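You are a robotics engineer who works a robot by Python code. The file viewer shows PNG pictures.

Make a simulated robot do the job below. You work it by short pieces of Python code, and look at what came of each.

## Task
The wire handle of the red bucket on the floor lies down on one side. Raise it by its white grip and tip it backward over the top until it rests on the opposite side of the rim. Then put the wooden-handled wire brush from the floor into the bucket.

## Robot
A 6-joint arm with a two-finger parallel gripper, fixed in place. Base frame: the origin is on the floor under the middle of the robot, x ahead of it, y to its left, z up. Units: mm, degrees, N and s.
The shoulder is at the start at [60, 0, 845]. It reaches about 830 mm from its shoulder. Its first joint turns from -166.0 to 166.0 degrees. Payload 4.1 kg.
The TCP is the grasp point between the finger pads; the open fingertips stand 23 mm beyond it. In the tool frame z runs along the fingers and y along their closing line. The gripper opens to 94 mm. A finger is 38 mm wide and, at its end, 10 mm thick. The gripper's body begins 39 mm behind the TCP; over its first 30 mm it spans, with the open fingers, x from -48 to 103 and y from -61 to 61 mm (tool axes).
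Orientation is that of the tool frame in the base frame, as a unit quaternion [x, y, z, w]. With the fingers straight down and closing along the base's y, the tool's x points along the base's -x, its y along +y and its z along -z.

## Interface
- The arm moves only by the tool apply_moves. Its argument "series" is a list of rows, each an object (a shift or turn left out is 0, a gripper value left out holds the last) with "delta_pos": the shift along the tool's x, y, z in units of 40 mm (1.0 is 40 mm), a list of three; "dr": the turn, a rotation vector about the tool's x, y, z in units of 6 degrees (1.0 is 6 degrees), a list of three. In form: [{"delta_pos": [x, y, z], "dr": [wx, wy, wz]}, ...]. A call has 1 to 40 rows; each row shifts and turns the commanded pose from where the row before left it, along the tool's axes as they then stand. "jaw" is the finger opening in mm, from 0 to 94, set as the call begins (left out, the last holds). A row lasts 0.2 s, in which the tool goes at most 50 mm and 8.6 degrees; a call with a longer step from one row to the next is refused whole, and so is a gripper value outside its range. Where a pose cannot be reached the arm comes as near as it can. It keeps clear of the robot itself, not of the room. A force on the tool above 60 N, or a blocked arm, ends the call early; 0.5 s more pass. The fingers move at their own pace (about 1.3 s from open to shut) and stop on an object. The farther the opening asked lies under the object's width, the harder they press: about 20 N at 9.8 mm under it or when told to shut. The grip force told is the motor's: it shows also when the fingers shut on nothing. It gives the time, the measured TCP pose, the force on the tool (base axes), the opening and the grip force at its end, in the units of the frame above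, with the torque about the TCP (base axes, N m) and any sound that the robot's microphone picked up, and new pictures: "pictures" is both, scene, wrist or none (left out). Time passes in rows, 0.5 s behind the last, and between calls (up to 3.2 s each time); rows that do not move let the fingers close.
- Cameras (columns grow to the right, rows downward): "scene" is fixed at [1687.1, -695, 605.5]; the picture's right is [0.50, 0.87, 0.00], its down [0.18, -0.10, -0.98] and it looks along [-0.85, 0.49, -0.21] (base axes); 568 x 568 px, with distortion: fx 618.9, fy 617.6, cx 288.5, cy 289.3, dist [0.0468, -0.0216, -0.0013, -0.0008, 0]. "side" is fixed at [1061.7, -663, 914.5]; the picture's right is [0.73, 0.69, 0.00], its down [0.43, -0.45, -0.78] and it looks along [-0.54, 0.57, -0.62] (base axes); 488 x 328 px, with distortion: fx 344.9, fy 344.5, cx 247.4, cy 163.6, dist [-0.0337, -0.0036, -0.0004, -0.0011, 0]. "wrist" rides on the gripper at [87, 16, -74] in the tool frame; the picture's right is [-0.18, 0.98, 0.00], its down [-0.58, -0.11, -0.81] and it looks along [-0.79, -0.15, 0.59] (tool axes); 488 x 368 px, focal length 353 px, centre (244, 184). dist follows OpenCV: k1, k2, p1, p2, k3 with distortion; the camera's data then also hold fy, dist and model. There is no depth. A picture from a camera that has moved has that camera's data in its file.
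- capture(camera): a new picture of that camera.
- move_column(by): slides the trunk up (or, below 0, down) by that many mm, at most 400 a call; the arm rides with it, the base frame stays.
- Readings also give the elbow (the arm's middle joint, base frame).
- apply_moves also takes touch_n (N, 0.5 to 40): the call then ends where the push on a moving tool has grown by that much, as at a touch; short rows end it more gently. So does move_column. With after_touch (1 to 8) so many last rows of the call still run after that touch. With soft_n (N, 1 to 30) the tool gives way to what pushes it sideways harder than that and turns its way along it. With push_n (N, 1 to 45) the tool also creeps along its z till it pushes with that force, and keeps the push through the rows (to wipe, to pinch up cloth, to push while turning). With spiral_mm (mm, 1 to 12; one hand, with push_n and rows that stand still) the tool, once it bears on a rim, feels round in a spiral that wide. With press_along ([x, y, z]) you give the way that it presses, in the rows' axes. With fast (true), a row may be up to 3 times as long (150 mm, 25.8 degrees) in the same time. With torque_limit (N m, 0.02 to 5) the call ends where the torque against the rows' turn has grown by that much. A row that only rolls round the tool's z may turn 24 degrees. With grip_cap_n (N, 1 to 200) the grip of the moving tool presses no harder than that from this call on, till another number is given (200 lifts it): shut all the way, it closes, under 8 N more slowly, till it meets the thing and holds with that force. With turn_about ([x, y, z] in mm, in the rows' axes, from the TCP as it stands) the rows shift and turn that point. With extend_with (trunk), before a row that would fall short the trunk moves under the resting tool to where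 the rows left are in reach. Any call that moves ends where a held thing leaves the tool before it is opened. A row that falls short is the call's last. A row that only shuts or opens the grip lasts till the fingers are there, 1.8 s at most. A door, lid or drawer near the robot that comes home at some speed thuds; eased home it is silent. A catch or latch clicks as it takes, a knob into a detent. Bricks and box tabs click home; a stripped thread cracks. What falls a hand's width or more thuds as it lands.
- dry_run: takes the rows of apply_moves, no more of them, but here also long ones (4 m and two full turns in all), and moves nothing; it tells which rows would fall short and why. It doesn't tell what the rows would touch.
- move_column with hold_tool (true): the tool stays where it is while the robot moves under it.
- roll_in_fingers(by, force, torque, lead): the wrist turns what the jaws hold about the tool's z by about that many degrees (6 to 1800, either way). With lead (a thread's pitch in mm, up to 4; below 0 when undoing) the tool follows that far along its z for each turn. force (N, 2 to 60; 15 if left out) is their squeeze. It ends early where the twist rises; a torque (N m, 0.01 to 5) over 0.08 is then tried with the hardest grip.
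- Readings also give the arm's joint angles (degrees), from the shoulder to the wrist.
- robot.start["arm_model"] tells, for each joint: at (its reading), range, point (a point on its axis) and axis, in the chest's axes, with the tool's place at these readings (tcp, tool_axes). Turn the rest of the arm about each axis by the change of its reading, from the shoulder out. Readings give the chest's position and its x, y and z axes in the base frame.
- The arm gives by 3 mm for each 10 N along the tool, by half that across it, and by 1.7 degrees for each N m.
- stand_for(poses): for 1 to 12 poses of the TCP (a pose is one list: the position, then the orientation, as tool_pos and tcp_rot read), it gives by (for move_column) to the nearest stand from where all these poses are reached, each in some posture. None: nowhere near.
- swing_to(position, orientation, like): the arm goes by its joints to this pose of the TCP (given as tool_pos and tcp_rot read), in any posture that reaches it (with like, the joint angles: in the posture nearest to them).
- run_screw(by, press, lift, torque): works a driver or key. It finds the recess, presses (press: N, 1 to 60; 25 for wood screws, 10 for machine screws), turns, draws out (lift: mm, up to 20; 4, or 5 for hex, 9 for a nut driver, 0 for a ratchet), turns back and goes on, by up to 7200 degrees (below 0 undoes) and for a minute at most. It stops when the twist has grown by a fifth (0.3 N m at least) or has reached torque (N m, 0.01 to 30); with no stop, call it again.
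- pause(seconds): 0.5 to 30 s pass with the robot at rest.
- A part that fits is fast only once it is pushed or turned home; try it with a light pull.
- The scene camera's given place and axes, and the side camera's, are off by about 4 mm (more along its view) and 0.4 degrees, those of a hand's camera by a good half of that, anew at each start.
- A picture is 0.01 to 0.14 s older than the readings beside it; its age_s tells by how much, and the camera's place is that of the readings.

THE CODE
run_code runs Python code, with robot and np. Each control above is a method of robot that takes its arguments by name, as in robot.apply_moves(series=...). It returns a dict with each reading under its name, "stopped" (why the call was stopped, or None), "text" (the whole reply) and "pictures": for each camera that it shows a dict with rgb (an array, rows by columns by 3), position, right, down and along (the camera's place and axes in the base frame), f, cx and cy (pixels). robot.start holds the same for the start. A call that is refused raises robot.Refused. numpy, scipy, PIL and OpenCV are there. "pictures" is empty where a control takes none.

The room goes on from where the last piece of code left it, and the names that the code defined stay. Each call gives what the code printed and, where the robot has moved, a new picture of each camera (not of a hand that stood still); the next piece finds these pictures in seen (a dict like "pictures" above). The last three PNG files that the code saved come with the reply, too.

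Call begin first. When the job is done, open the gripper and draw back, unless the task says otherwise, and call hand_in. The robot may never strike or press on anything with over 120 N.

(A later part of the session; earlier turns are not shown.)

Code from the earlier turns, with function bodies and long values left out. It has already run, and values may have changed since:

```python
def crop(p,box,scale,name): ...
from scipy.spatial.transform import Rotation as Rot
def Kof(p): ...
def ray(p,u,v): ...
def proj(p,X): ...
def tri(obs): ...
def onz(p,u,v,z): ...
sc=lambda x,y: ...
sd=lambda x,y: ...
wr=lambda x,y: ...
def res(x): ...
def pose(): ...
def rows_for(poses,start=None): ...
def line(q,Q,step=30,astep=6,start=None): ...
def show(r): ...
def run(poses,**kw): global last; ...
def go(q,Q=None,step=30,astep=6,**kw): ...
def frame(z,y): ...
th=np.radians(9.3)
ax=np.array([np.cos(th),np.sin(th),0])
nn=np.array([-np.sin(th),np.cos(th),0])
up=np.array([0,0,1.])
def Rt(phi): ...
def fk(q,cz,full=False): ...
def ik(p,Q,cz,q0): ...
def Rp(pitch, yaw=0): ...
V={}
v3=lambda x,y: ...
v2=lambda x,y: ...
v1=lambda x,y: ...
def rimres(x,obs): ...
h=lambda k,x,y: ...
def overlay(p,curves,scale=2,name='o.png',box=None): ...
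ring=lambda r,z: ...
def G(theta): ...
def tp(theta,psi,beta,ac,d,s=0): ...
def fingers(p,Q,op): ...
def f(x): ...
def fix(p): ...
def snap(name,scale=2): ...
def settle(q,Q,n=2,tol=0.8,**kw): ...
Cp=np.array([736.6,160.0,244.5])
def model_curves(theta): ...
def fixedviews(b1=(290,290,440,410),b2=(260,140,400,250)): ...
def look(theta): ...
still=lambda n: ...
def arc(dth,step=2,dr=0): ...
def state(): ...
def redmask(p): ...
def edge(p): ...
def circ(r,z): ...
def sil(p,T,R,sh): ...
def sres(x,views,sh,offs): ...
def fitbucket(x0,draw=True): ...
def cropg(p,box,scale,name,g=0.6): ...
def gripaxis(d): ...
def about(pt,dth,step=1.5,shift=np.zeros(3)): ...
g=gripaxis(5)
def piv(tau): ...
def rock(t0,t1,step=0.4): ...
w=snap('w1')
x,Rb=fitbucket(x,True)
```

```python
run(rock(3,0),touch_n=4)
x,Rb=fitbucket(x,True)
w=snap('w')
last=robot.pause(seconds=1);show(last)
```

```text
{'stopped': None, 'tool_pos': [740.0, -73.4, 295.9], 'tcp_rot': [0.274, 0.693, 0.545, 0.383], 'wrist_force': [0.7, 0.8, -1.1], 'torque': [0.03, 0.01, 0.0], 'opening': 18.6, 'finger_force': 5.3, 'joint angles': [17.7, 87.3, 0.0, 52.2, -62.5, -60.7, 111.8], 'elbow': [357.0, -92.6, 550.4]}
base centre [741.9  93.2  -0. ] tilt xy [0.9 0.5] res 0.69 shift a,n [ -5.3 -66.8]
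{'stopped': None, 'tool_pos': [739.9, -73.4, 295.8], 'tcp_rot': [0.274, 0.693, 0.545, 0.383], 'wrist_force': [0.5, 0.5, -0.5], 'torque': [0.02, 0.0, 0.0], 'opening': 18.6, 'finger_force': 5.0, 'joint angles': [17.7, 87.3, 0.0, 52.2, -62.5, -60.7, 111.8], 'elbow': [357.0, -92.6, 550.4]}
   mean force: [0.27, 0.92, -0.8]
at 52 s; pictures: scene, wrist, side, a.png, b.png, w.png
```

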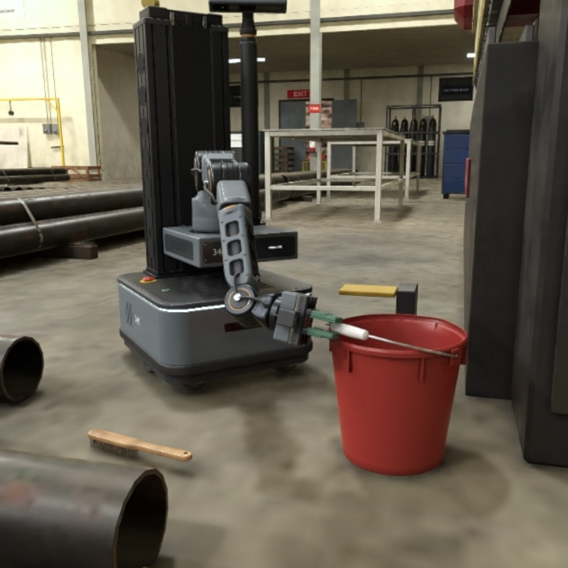

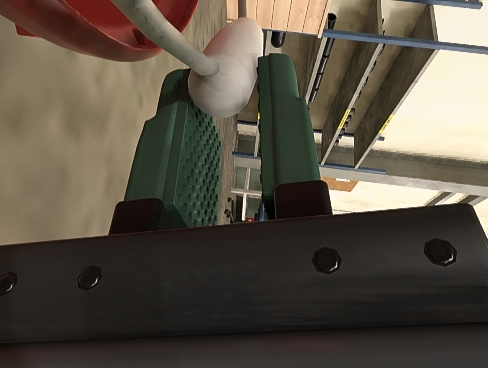

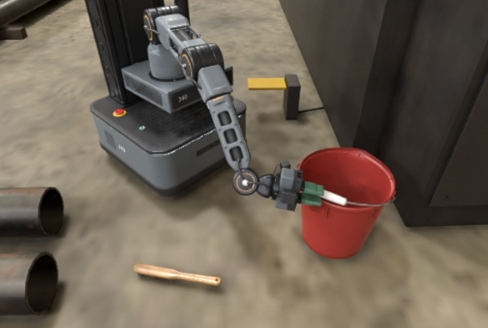

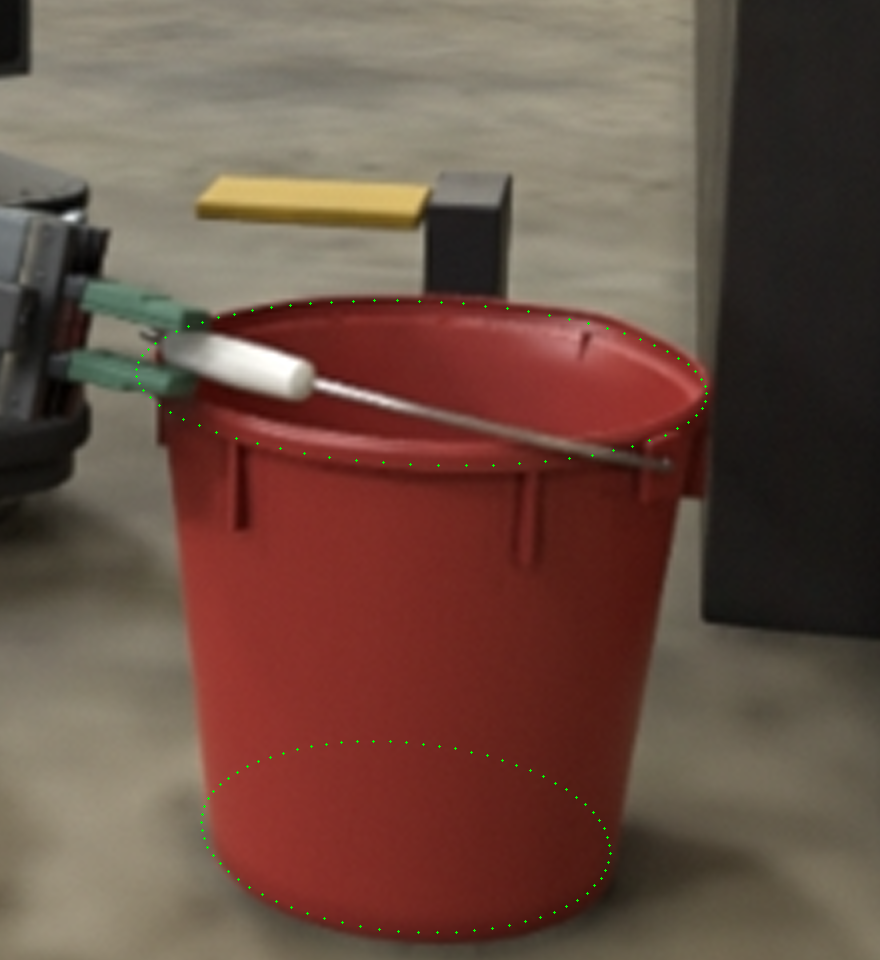

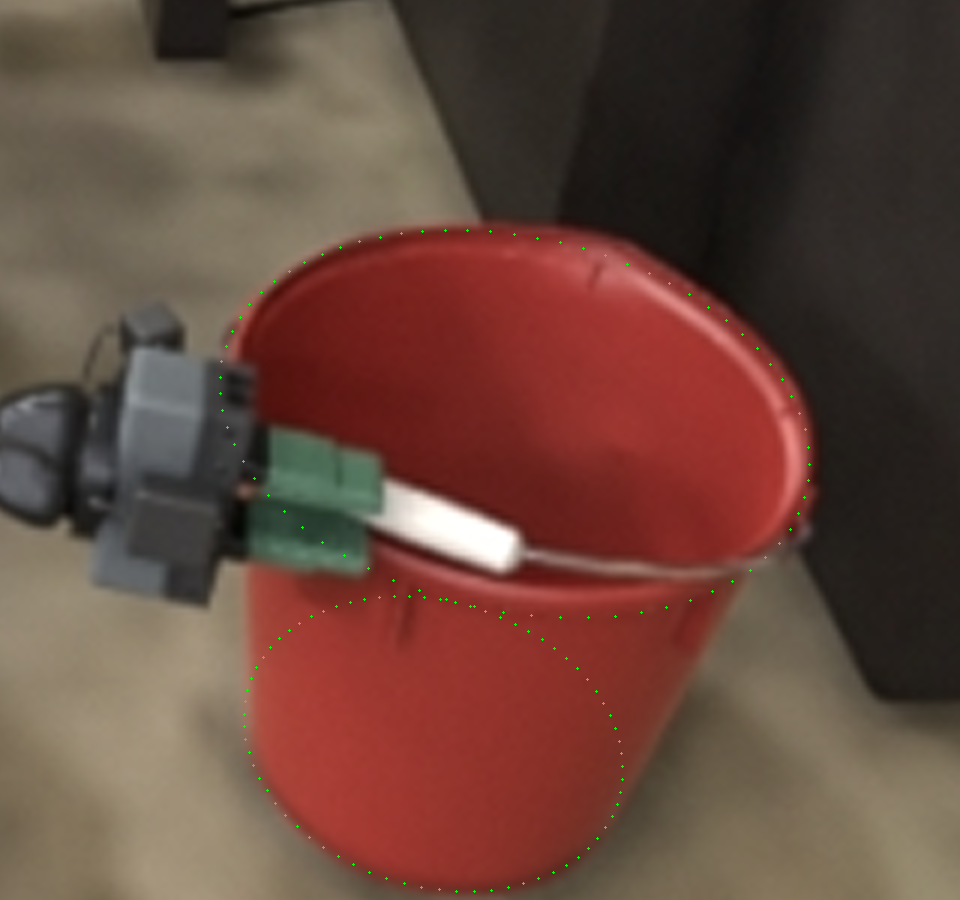

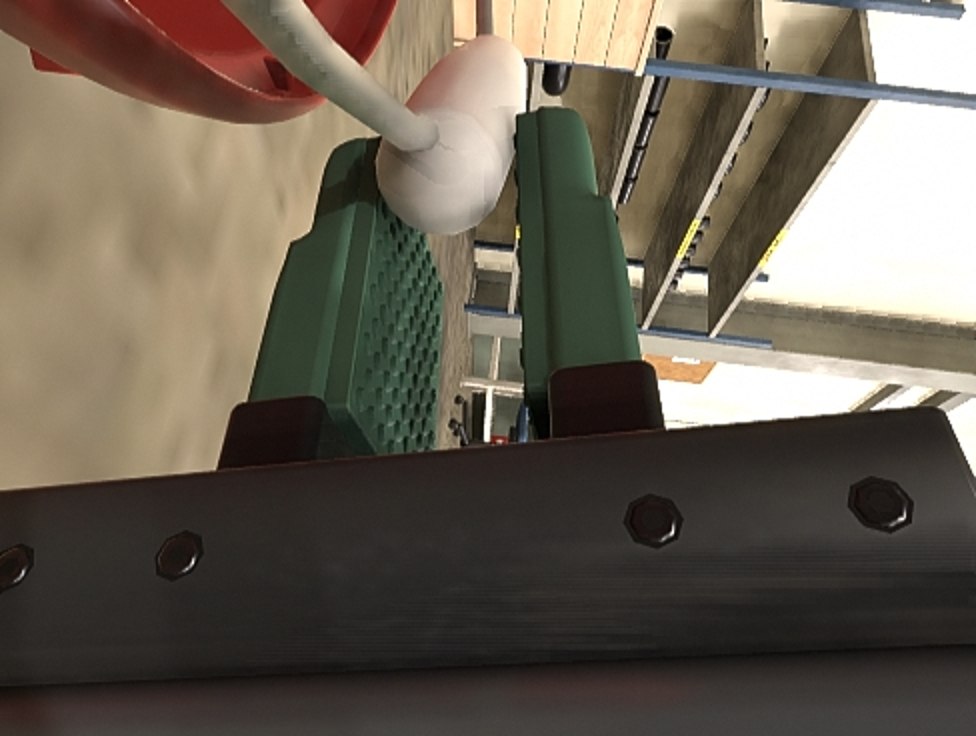

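```python
C0=np.array([736.6,160.,244.5]);ax0=ax.copy();nn0=nn.copy()
a=robot.capture(camera='scene')['pictures']['scene'];b=robot.capture(camera='side')['pictures']['side']
pf,e=tri([(a,290+668/4-.5,240+465/4-.5),(b,260+803/6-.5,110+530/6-.5)]);print('far pivot',pf,e)
ge,e=tri([(a,290+305/4-.5,240+380/4-.5),(b,260+512/6-.5,110+552/6-.5)]);print('grip far end',ge,e)
ctr=Rb.apply([0,0,244.5])+x[:3];print('centre',ctr,'yaw',np.degrees(np.arctan2(*(pf-ctr)[1::-1])))
# grip axis in wrist view: near end centre, far end centre, on the mid-plane of the jaws
p,R=pose();yv=R.as_matrix()[:,1]
def onplane(pic,u,v,p0,n):
    o,d=ray(pic,u,v);return o+d*((p0-o)@n)/(d@n)
for uv in [(438,178),(490,72)]:
    X=onplane(V['w'],uv[0]/2-.5,uv[1]/2-.5,p,yv);print(X,R.inv().apply(X-p))
for yaw in (9.3,12,14):
    t_=np.radians(yaw);A=np.array([np.cos(t_),np.sin(t_),0]);g=gripaxis(3.5)
    print(yaw,proj(V['w'],[g-20*A,g,g+22*A,g+62*A])*2+1)
```

```text
far pivot [886.  121.3 243.3] [1.1 1.1]
grip far end [811.4 -31.6 288.2] [0.1 0.1]
centre [743.9  89.2 244.4] yaw 12.729297021611762
[732.5 -52.2 289.9] [22.4  0.   6.1]
[834.3 -33.2 288.9] [-18.8   0.  101.1]
9.3 [[433.4 180.5]
 [451.7 149.2]
 [466.4 124.1]
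 [484.5  93.1]]
12 [[433.1 187.2]
 [451.7 149.2]
 [466.8 118.5]
 [485.6  80.1]]
14 [[432.9 192. ]
 [451.7 149.2]
 [467.1 114.3]
 [486.4  70.4]]
at 52 s; pictures: none, as the robot has not moved
```

```python
def setaxis(deg,c):
    global th,ax,nn,Cp
    th=np.radians(deg);ax=np.array([np.cos(th),np.sin(th),0]);nn=np.array([-np.sin(th),np.cos(th),0]);Cp=np.array(c,float)
setaxis(12.7,[742.5,90.5,244.5])
state()
run(arc(15,1.5,dr=-1),touch_n=3);s=state()
x,Rb=fitbucket(x,False);look(s['theta']);_=fixedviews((270,240,490,480),(240,110,420,260))
```

```text
{'a': -24.2, 'r': 141.3, 'theta': 18.3, 'psi': 14.9, 'beta': 21.6}
{'stopped': None, 'tool_pos': [735.9, -54.1, 334.3], 'tcp_rot': [0.206, 0.746, 0.46, 0.435], 'wrist_force': [-1.3, 0.5, -0.9], 'torque': [-0.06, -0.01, -0.01], 'opening': 18.6, 'finger_force': 4.4, 'joint angles': [15.3, 75.6, 0.0, 66.4, -60.1, -55.1, 95.1], 'elbow': [361.1, -83.0, 615.5]}
{'a': -23.8, 'r': 139.9, 'theta': 33.2, 'psi': 30.0, 'beta': 21.6}
base centre [740.7  95.2  -0.6] tilt xy [1.1 0.9] res 0.67 shift a,n [-10.  -64.2]
at 54 s; pictures: scene, wrist, side, w.png, a.png, b.png
```

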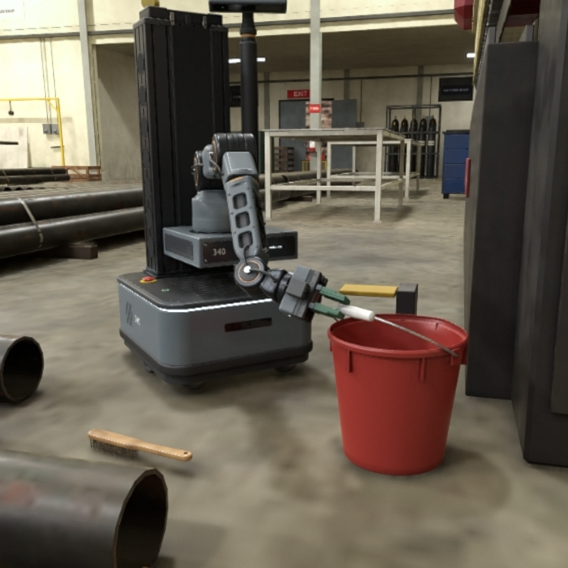

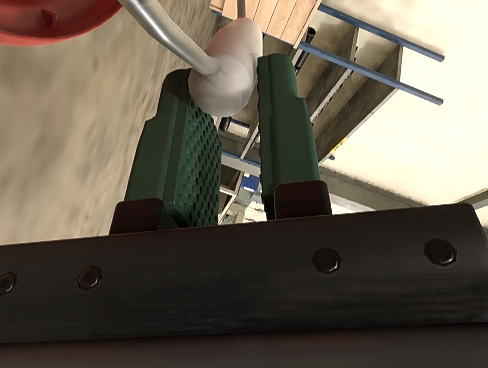

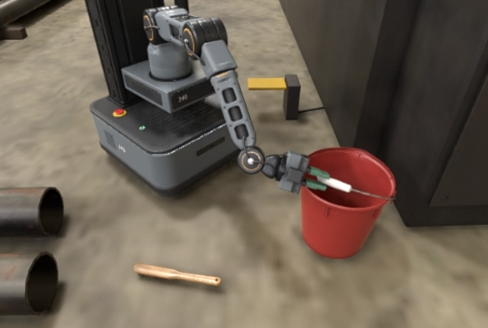

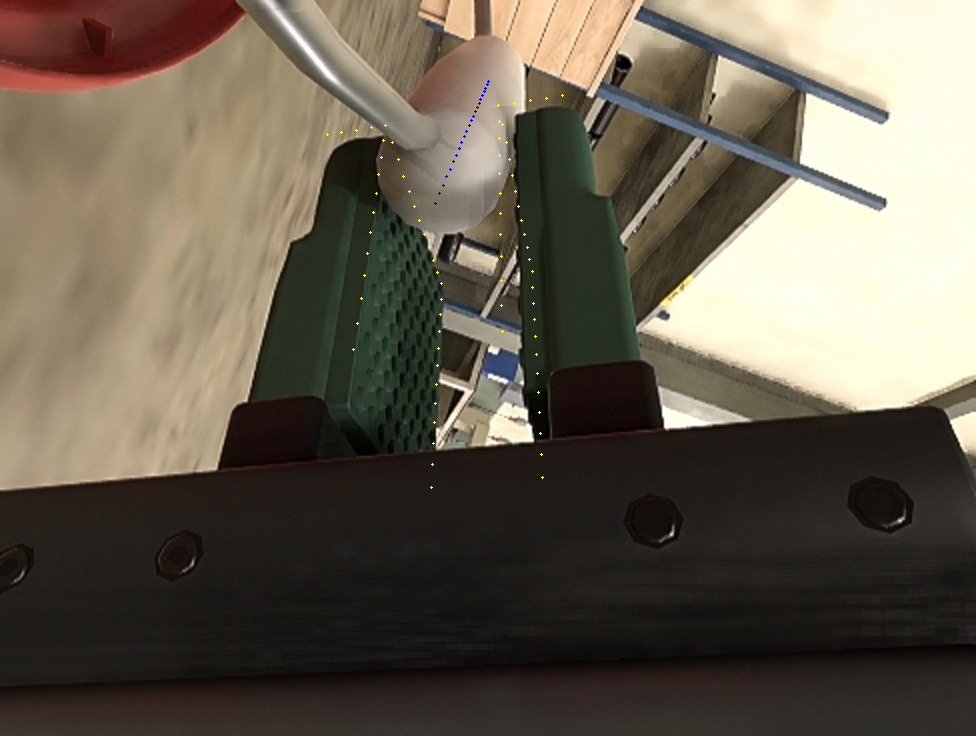

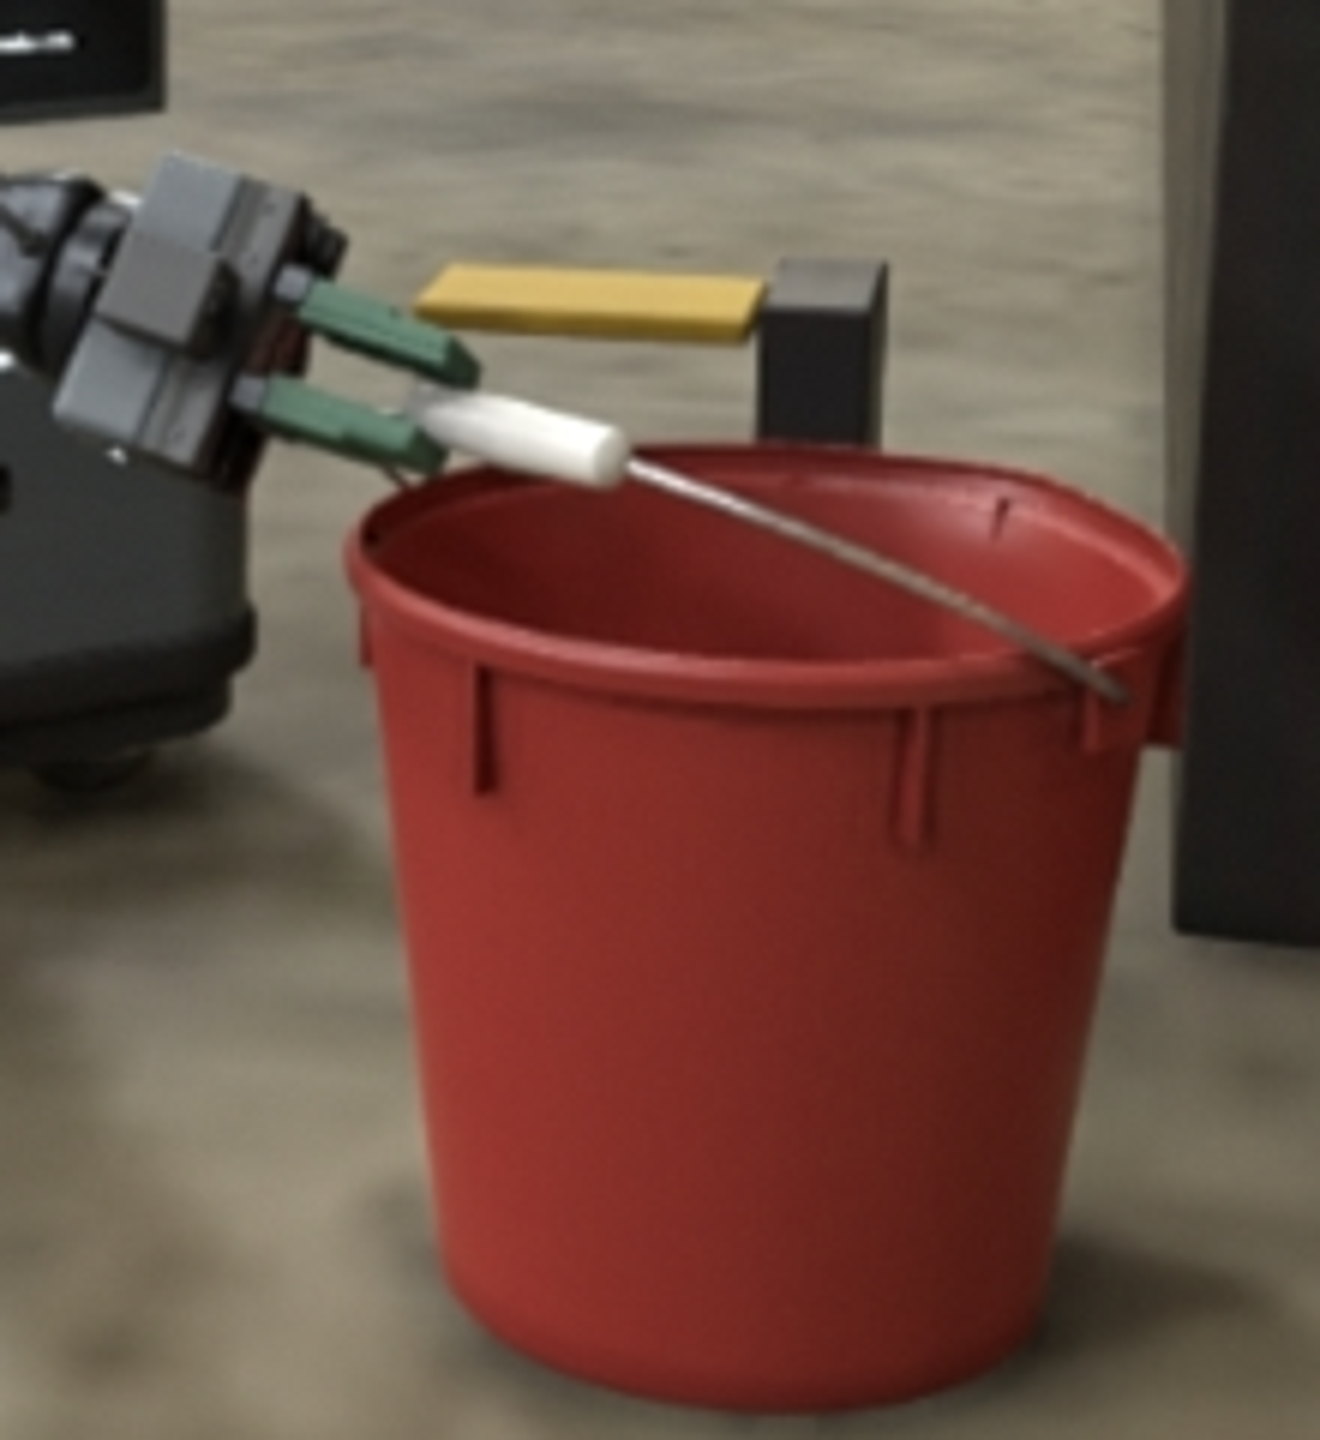

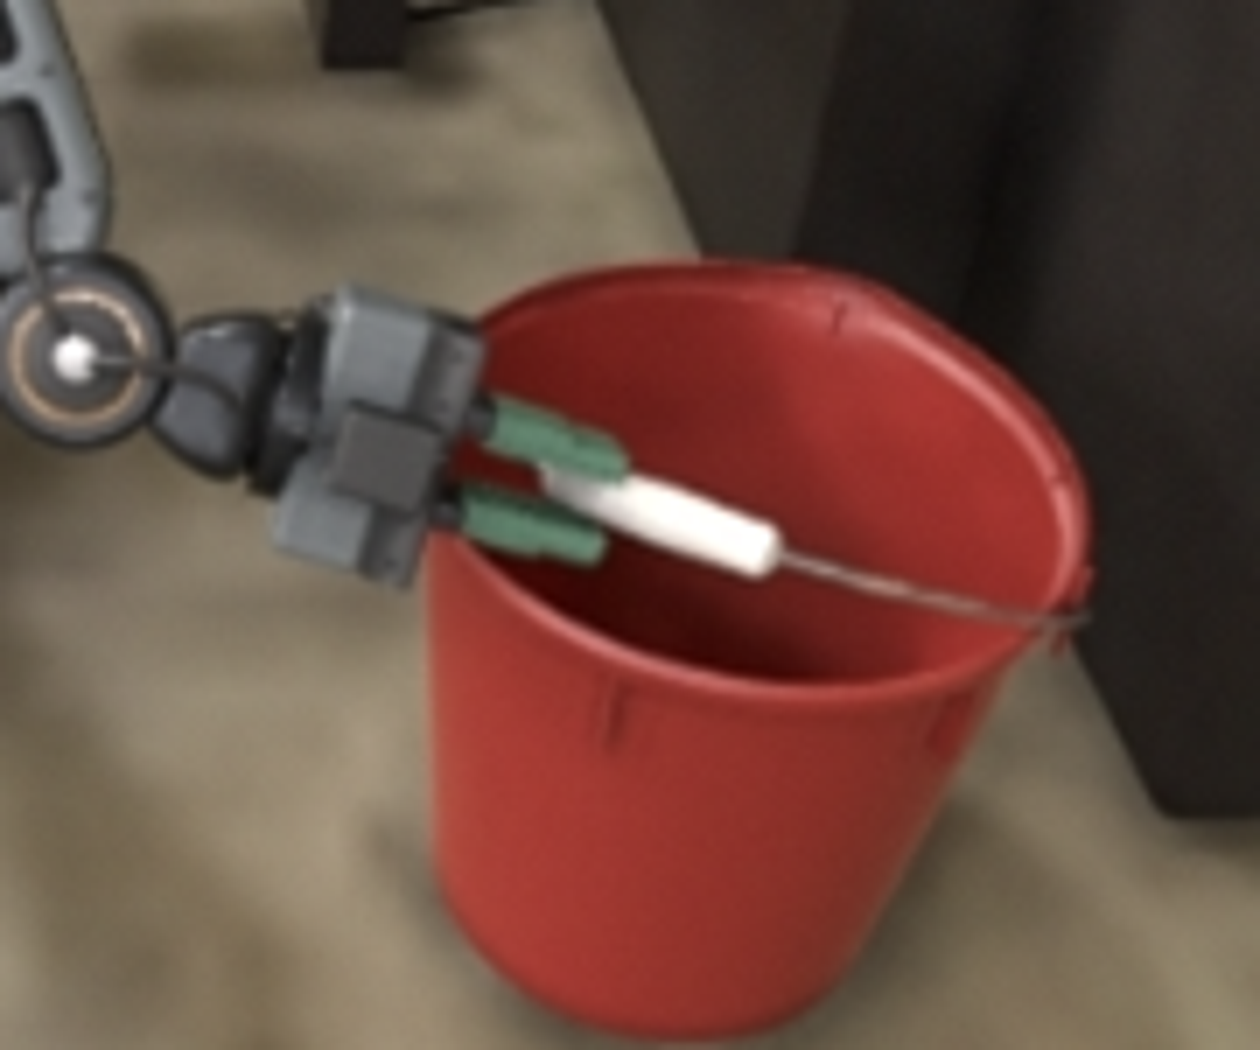

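```python
p,R=pose();inw=np.cross(R.as_matrix()[:,1],ax)
go(p+3*inw,R,step=1.5)
x,Rb=fitbucket(x,False)
pp,QQ=tp(33.2,33.2,27,-15,15)
go(pp,QQ,step=2,astep=1,jaw=25);s=state()
x,Rb=fitbucket(x,False);look(s['theta']);_=fixedviews((270,240,490,480),(240,110,420,260))
```

```text
{'stopped': None, 'tool_pos': [734.5, -52.9, 333.0], 'tcp_rot': [0.207, 0.745, 0.461, 0.435], 'wrist_force': [0.5, -1.5, -0.2], 'torque': [0.03, -0.01, 0.0], 'opening': 18.6, 'finger_force': 4.6, 'joint angles': [15.1, 75.6, 0.0, 66.9, -59.5, -55.3, 94.6], 'elbow': [359.8, -84.4, 614.2]}
base centre [741.   96.7   0. ] tilt xy [0.8 0.7] res 0.68 shift a,n [ -9.3 -62.8]
{'stopped': None, 'tool_pos': [745.9, -44.5, 333.2], 'tcp_rot': [0.163, 0.774, 0.453, 0.412], 'wrist_force': [-0.9, -0.7, -0.8], 'torque': [0.0, 0.01, 0.03], 'opening': 24.9, 'finger_force': 0.0, 'joint angles': [14.9, 77.5, 0.0, 60.1, -69.2, -53.2, 100.2], 'elbow': [359.3, -80.4, 603.2]}
{'a': -14.5, 'r': 132.0, 'theta': 33.9, 'psi': 33.4, 'beta': 27.1}
base centre [742.1  97.7  -0.1] tilt xy [0.9 0.7] res 0.64 shift a,n [ -8.  -62.1]
at 57 s; pictures: scene, wrist, side, w.png, a.png, b.png
```

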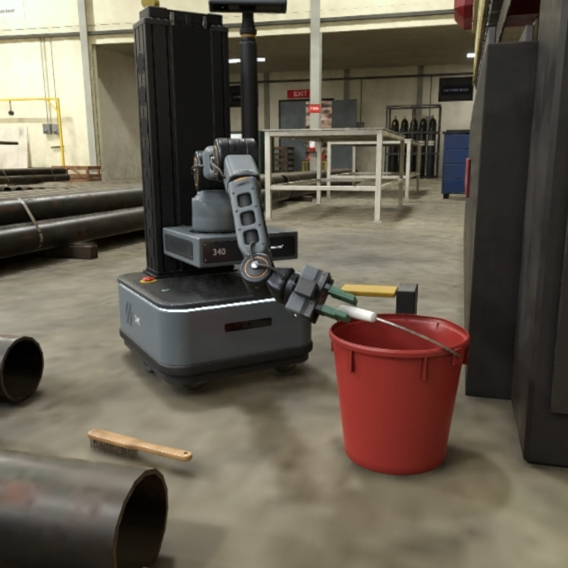

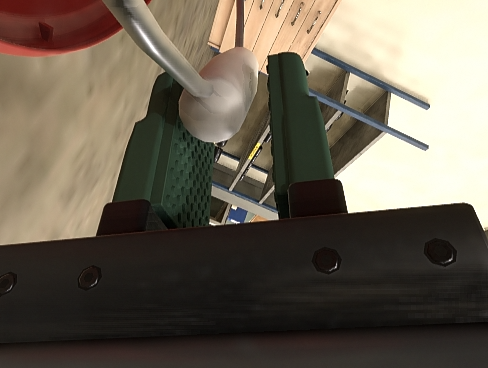

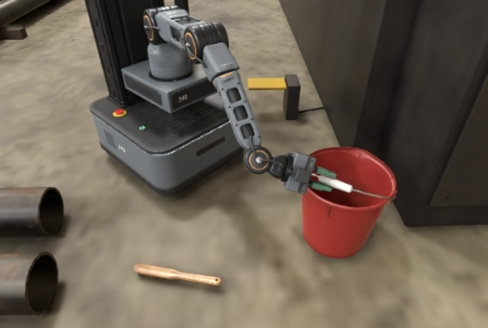

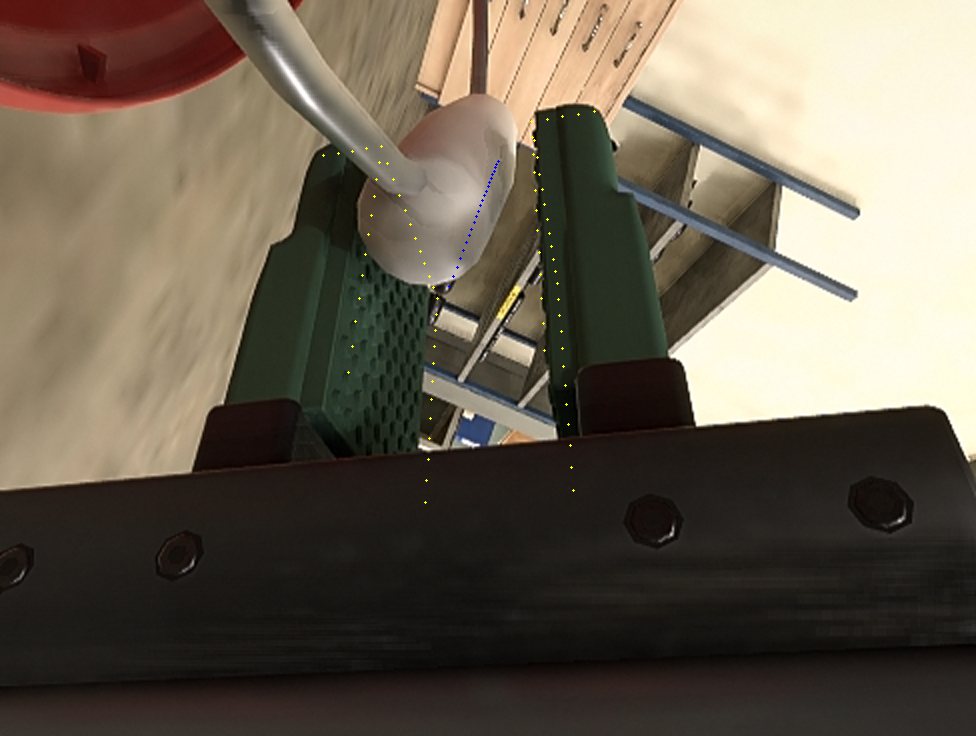

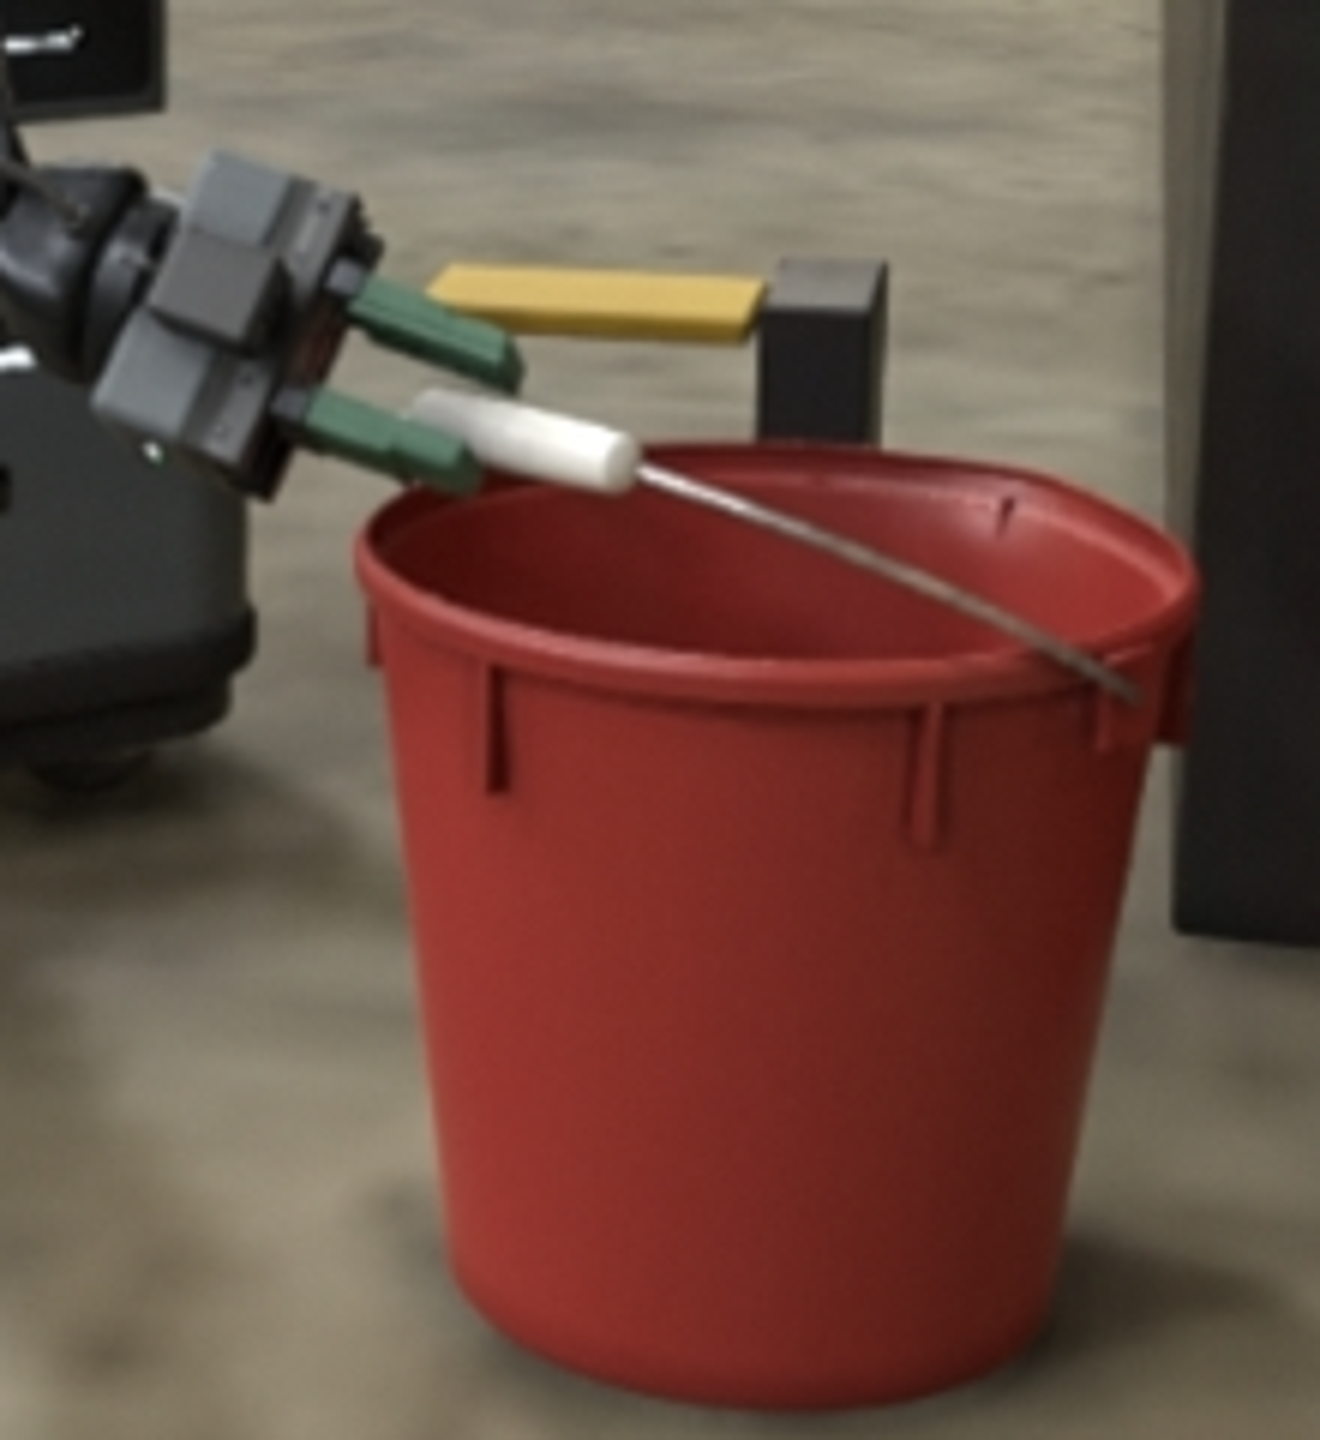

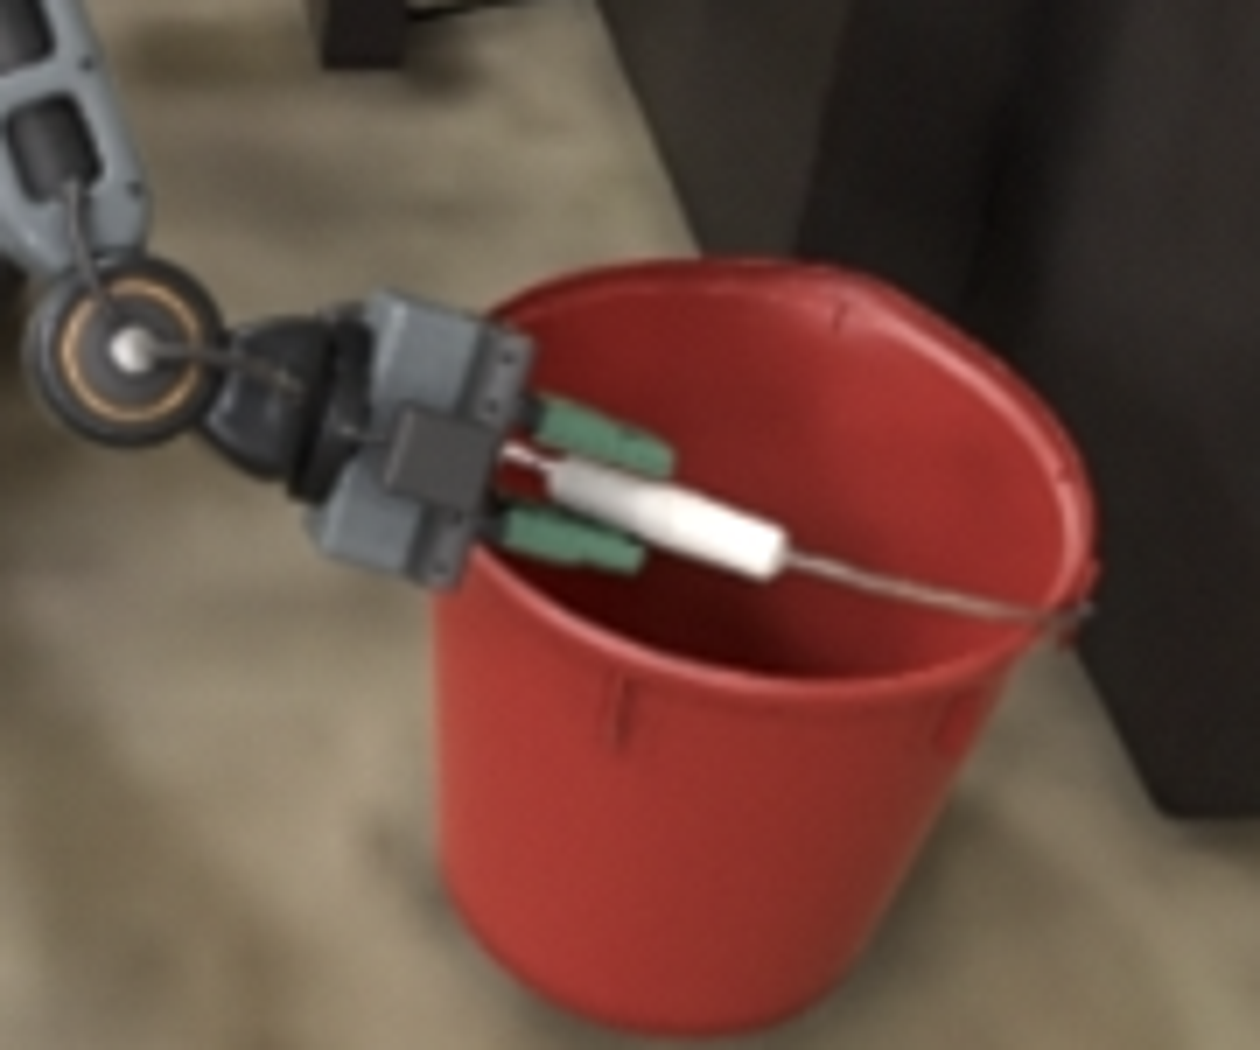

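```python
p,R=pose();M=R.as_matrix()
for uv in [(420,213),(484,128)]:
    X=onplane(V['w'],uv[0]/2-.5,uv[1]/2-.5,p-3*M[:,1],M[:,1]);print(X,R.inv().apply(X-p),(X-Cp)@ax,np.hypot((X-Cp)@nn,X[2]-Cp[2]))
a=robot.capture(camera='scene')['pictures']['scene'];b=robot.capture(camera='side')['pictures']['side']
pf,e=tri([(a,270+1137/6-.5,240+700/6-.5),(b,240+1088/7-.5,110+607/7-.5)]);print('far pivot',pf,e)
ctr=Rb.apply([0,0,244.5])+x[:3];print('centre',ctr,'yaw',np.degrees(np.arctan2(*(pf-ctr)[1::-1])))
setaxis(12.7,[743,95.5,244.5]);s=state()
pp,QQ=tp(s['theta'],s['theta'],27,-15,15)
go(pp,QQ,step=2,astep=1)
last=robot.apply_moves(series=still(8),jaw=0,grip_cap_n=6);show(last);s=state();look(s['theta'])
```

```text
[730.6 -31.6 319.1] [24.3 -3.  -1.2] -38.48162849576293 138.3093256053403
[820.  -13.1 320.2] [-19.   -3.   79.2] 52.810885878051586 140.29827010109793
far pivot [885.9 129.6 242.2] [0.5 0.5]
centre [745.   93.9 244.4] yaw 14.227521444243306
{'a': -16.1, 'r': 136.0, 'theta': 32.8, 'psi': 33.4, 'beta': 27.1}
{'stopped': None, 'tool_pos': [748.4, -44.1, 330.4], 'tcp_rot': [0.164, 0.771, 0.456, 0.413], 'wrist_force': [-0.5, -0.7, -1.0], 'torque': [0.0, 0.02, 0.0], 'opening': 25.0, 'finger_force': 0.4, 'joint angles': [14.7, 78.1, 0.0, 59.6, -68.7, -53.5, 100.1], 'elbow': [364.3, -81.3, 599.4]}
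{'stopped': None, 'tool_pos': [747.9, -44.1, 330.3], 'tcp_rot': [0.164, 0.771, 0.456, 0.413], 'wrist_force': [-1.5, -0.3, 0.2], 'torque': [0.01, -0.01, -0.01], 'opening': 19.6, 'finger_force': 5.1, 'joint angles': [14.7, 78.1, 0.0, 59.8, -68.6, -53.6, 100.0], 'elbow': [364.3, -81.3, 599.4]}
   mean force: [-0.37, -0.37, 0.01]
{'a': -14.0, 'r': 134.5, 'theta': 31.8, 'psi': 33.0, 'beta': 26.9}
at 60 s; pictures: scene, wrist, side, w.png
```

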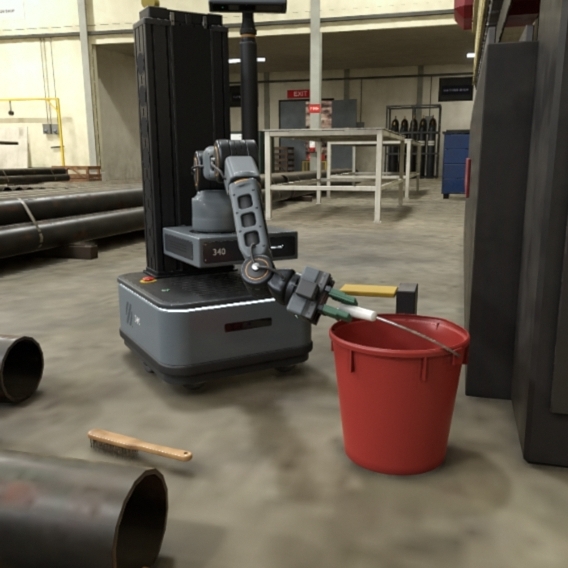

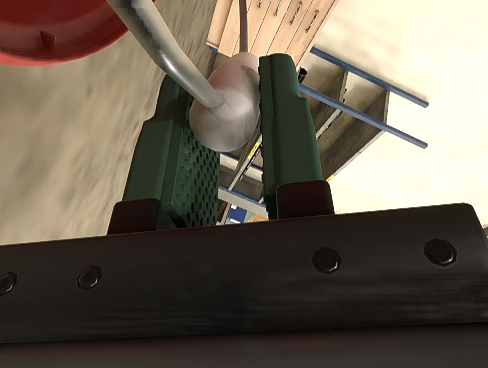

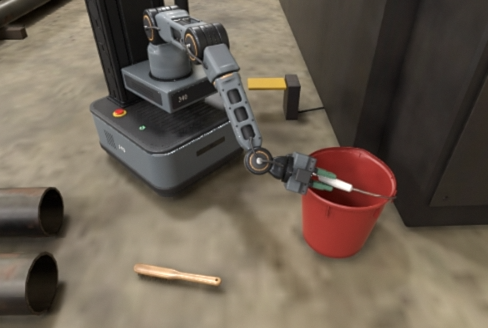

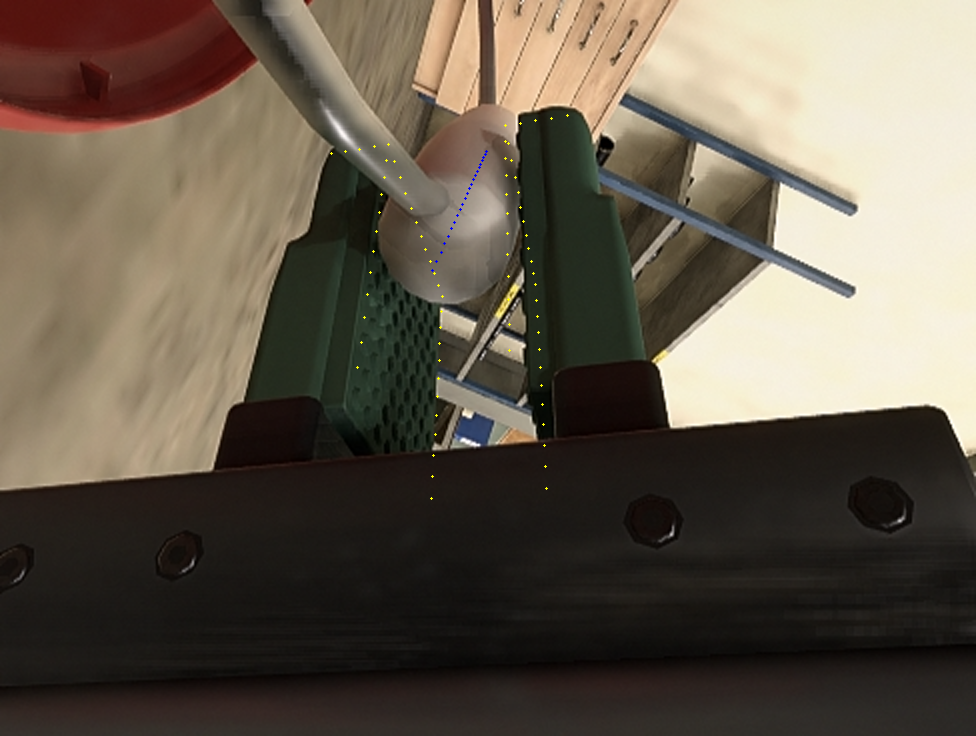

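```python
run(arc(28,2),touch_n=4);s=state();x,Rb=fitbucket(x,False)
if not last['stopped'] and np.abs(x[3:]).max()<3:
    run(arc(90-s['theta'],2),touch_n=4);s=state();x,Rb=fitbucket(x,False)
look(s['theta']);_=fixedviews((270,220,490,480),(240,80,420,260))
```

```text
{'stopped': None, 'tool_pos': [734.3, 14.1, 384.6], 'tcp_rot': [0.039, 0.835, 0.27, 0.479], 'wrist_force': [1.5, -0.6, 1.4], 'torque': [0.0, -0.01, -0.07], 'opening': 19.6, 'finger_force': 5.4, 'joint angles': [6.5, 60.7, 0.0, 79.6, -56.1, -37.3, 67.3], 'elbow': [352.0, -34.6, 690.3]}
{'a': -14.5, 'r': 132.7, 'theta': 61.1, 'psi': 60.8, 'beta': 27.0}
base centre [741.4  97.8  -0.6] tilt xy [1.  0.6] res 0.65 shift a,n [ -8.7 -61.8]
{'stopped': None, 'tool_pos': [718.7, 89.3, 405.3], 'tcp_rot': [-0.095, 0.848, 0.059, 0.519], 'wrist_force': [-1.1, 0.3, 1.2], 'torque': [0.01, -0.05, -0.04], 'opening': 19.6, 'finger_force': 5.6, 'joint angles': [-6.2, 53.1, 0.0, 88.9, -13.8, -25.5, 9.7], 'elbow': [330.5, 30.0, 730.3]}
{'a': -13.2, 'r': 133.4, 'theta': 89.7, 'psi': 89.9, 'beta': 27.1}
base centre [740.5  94.   -0.5] tilt xy [1.1 0.9] res 0.49 shift a,n [-10.4 -65.3]
at 67 s; pictures: scene, wrist, side, w.png, a.png, b.png
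```

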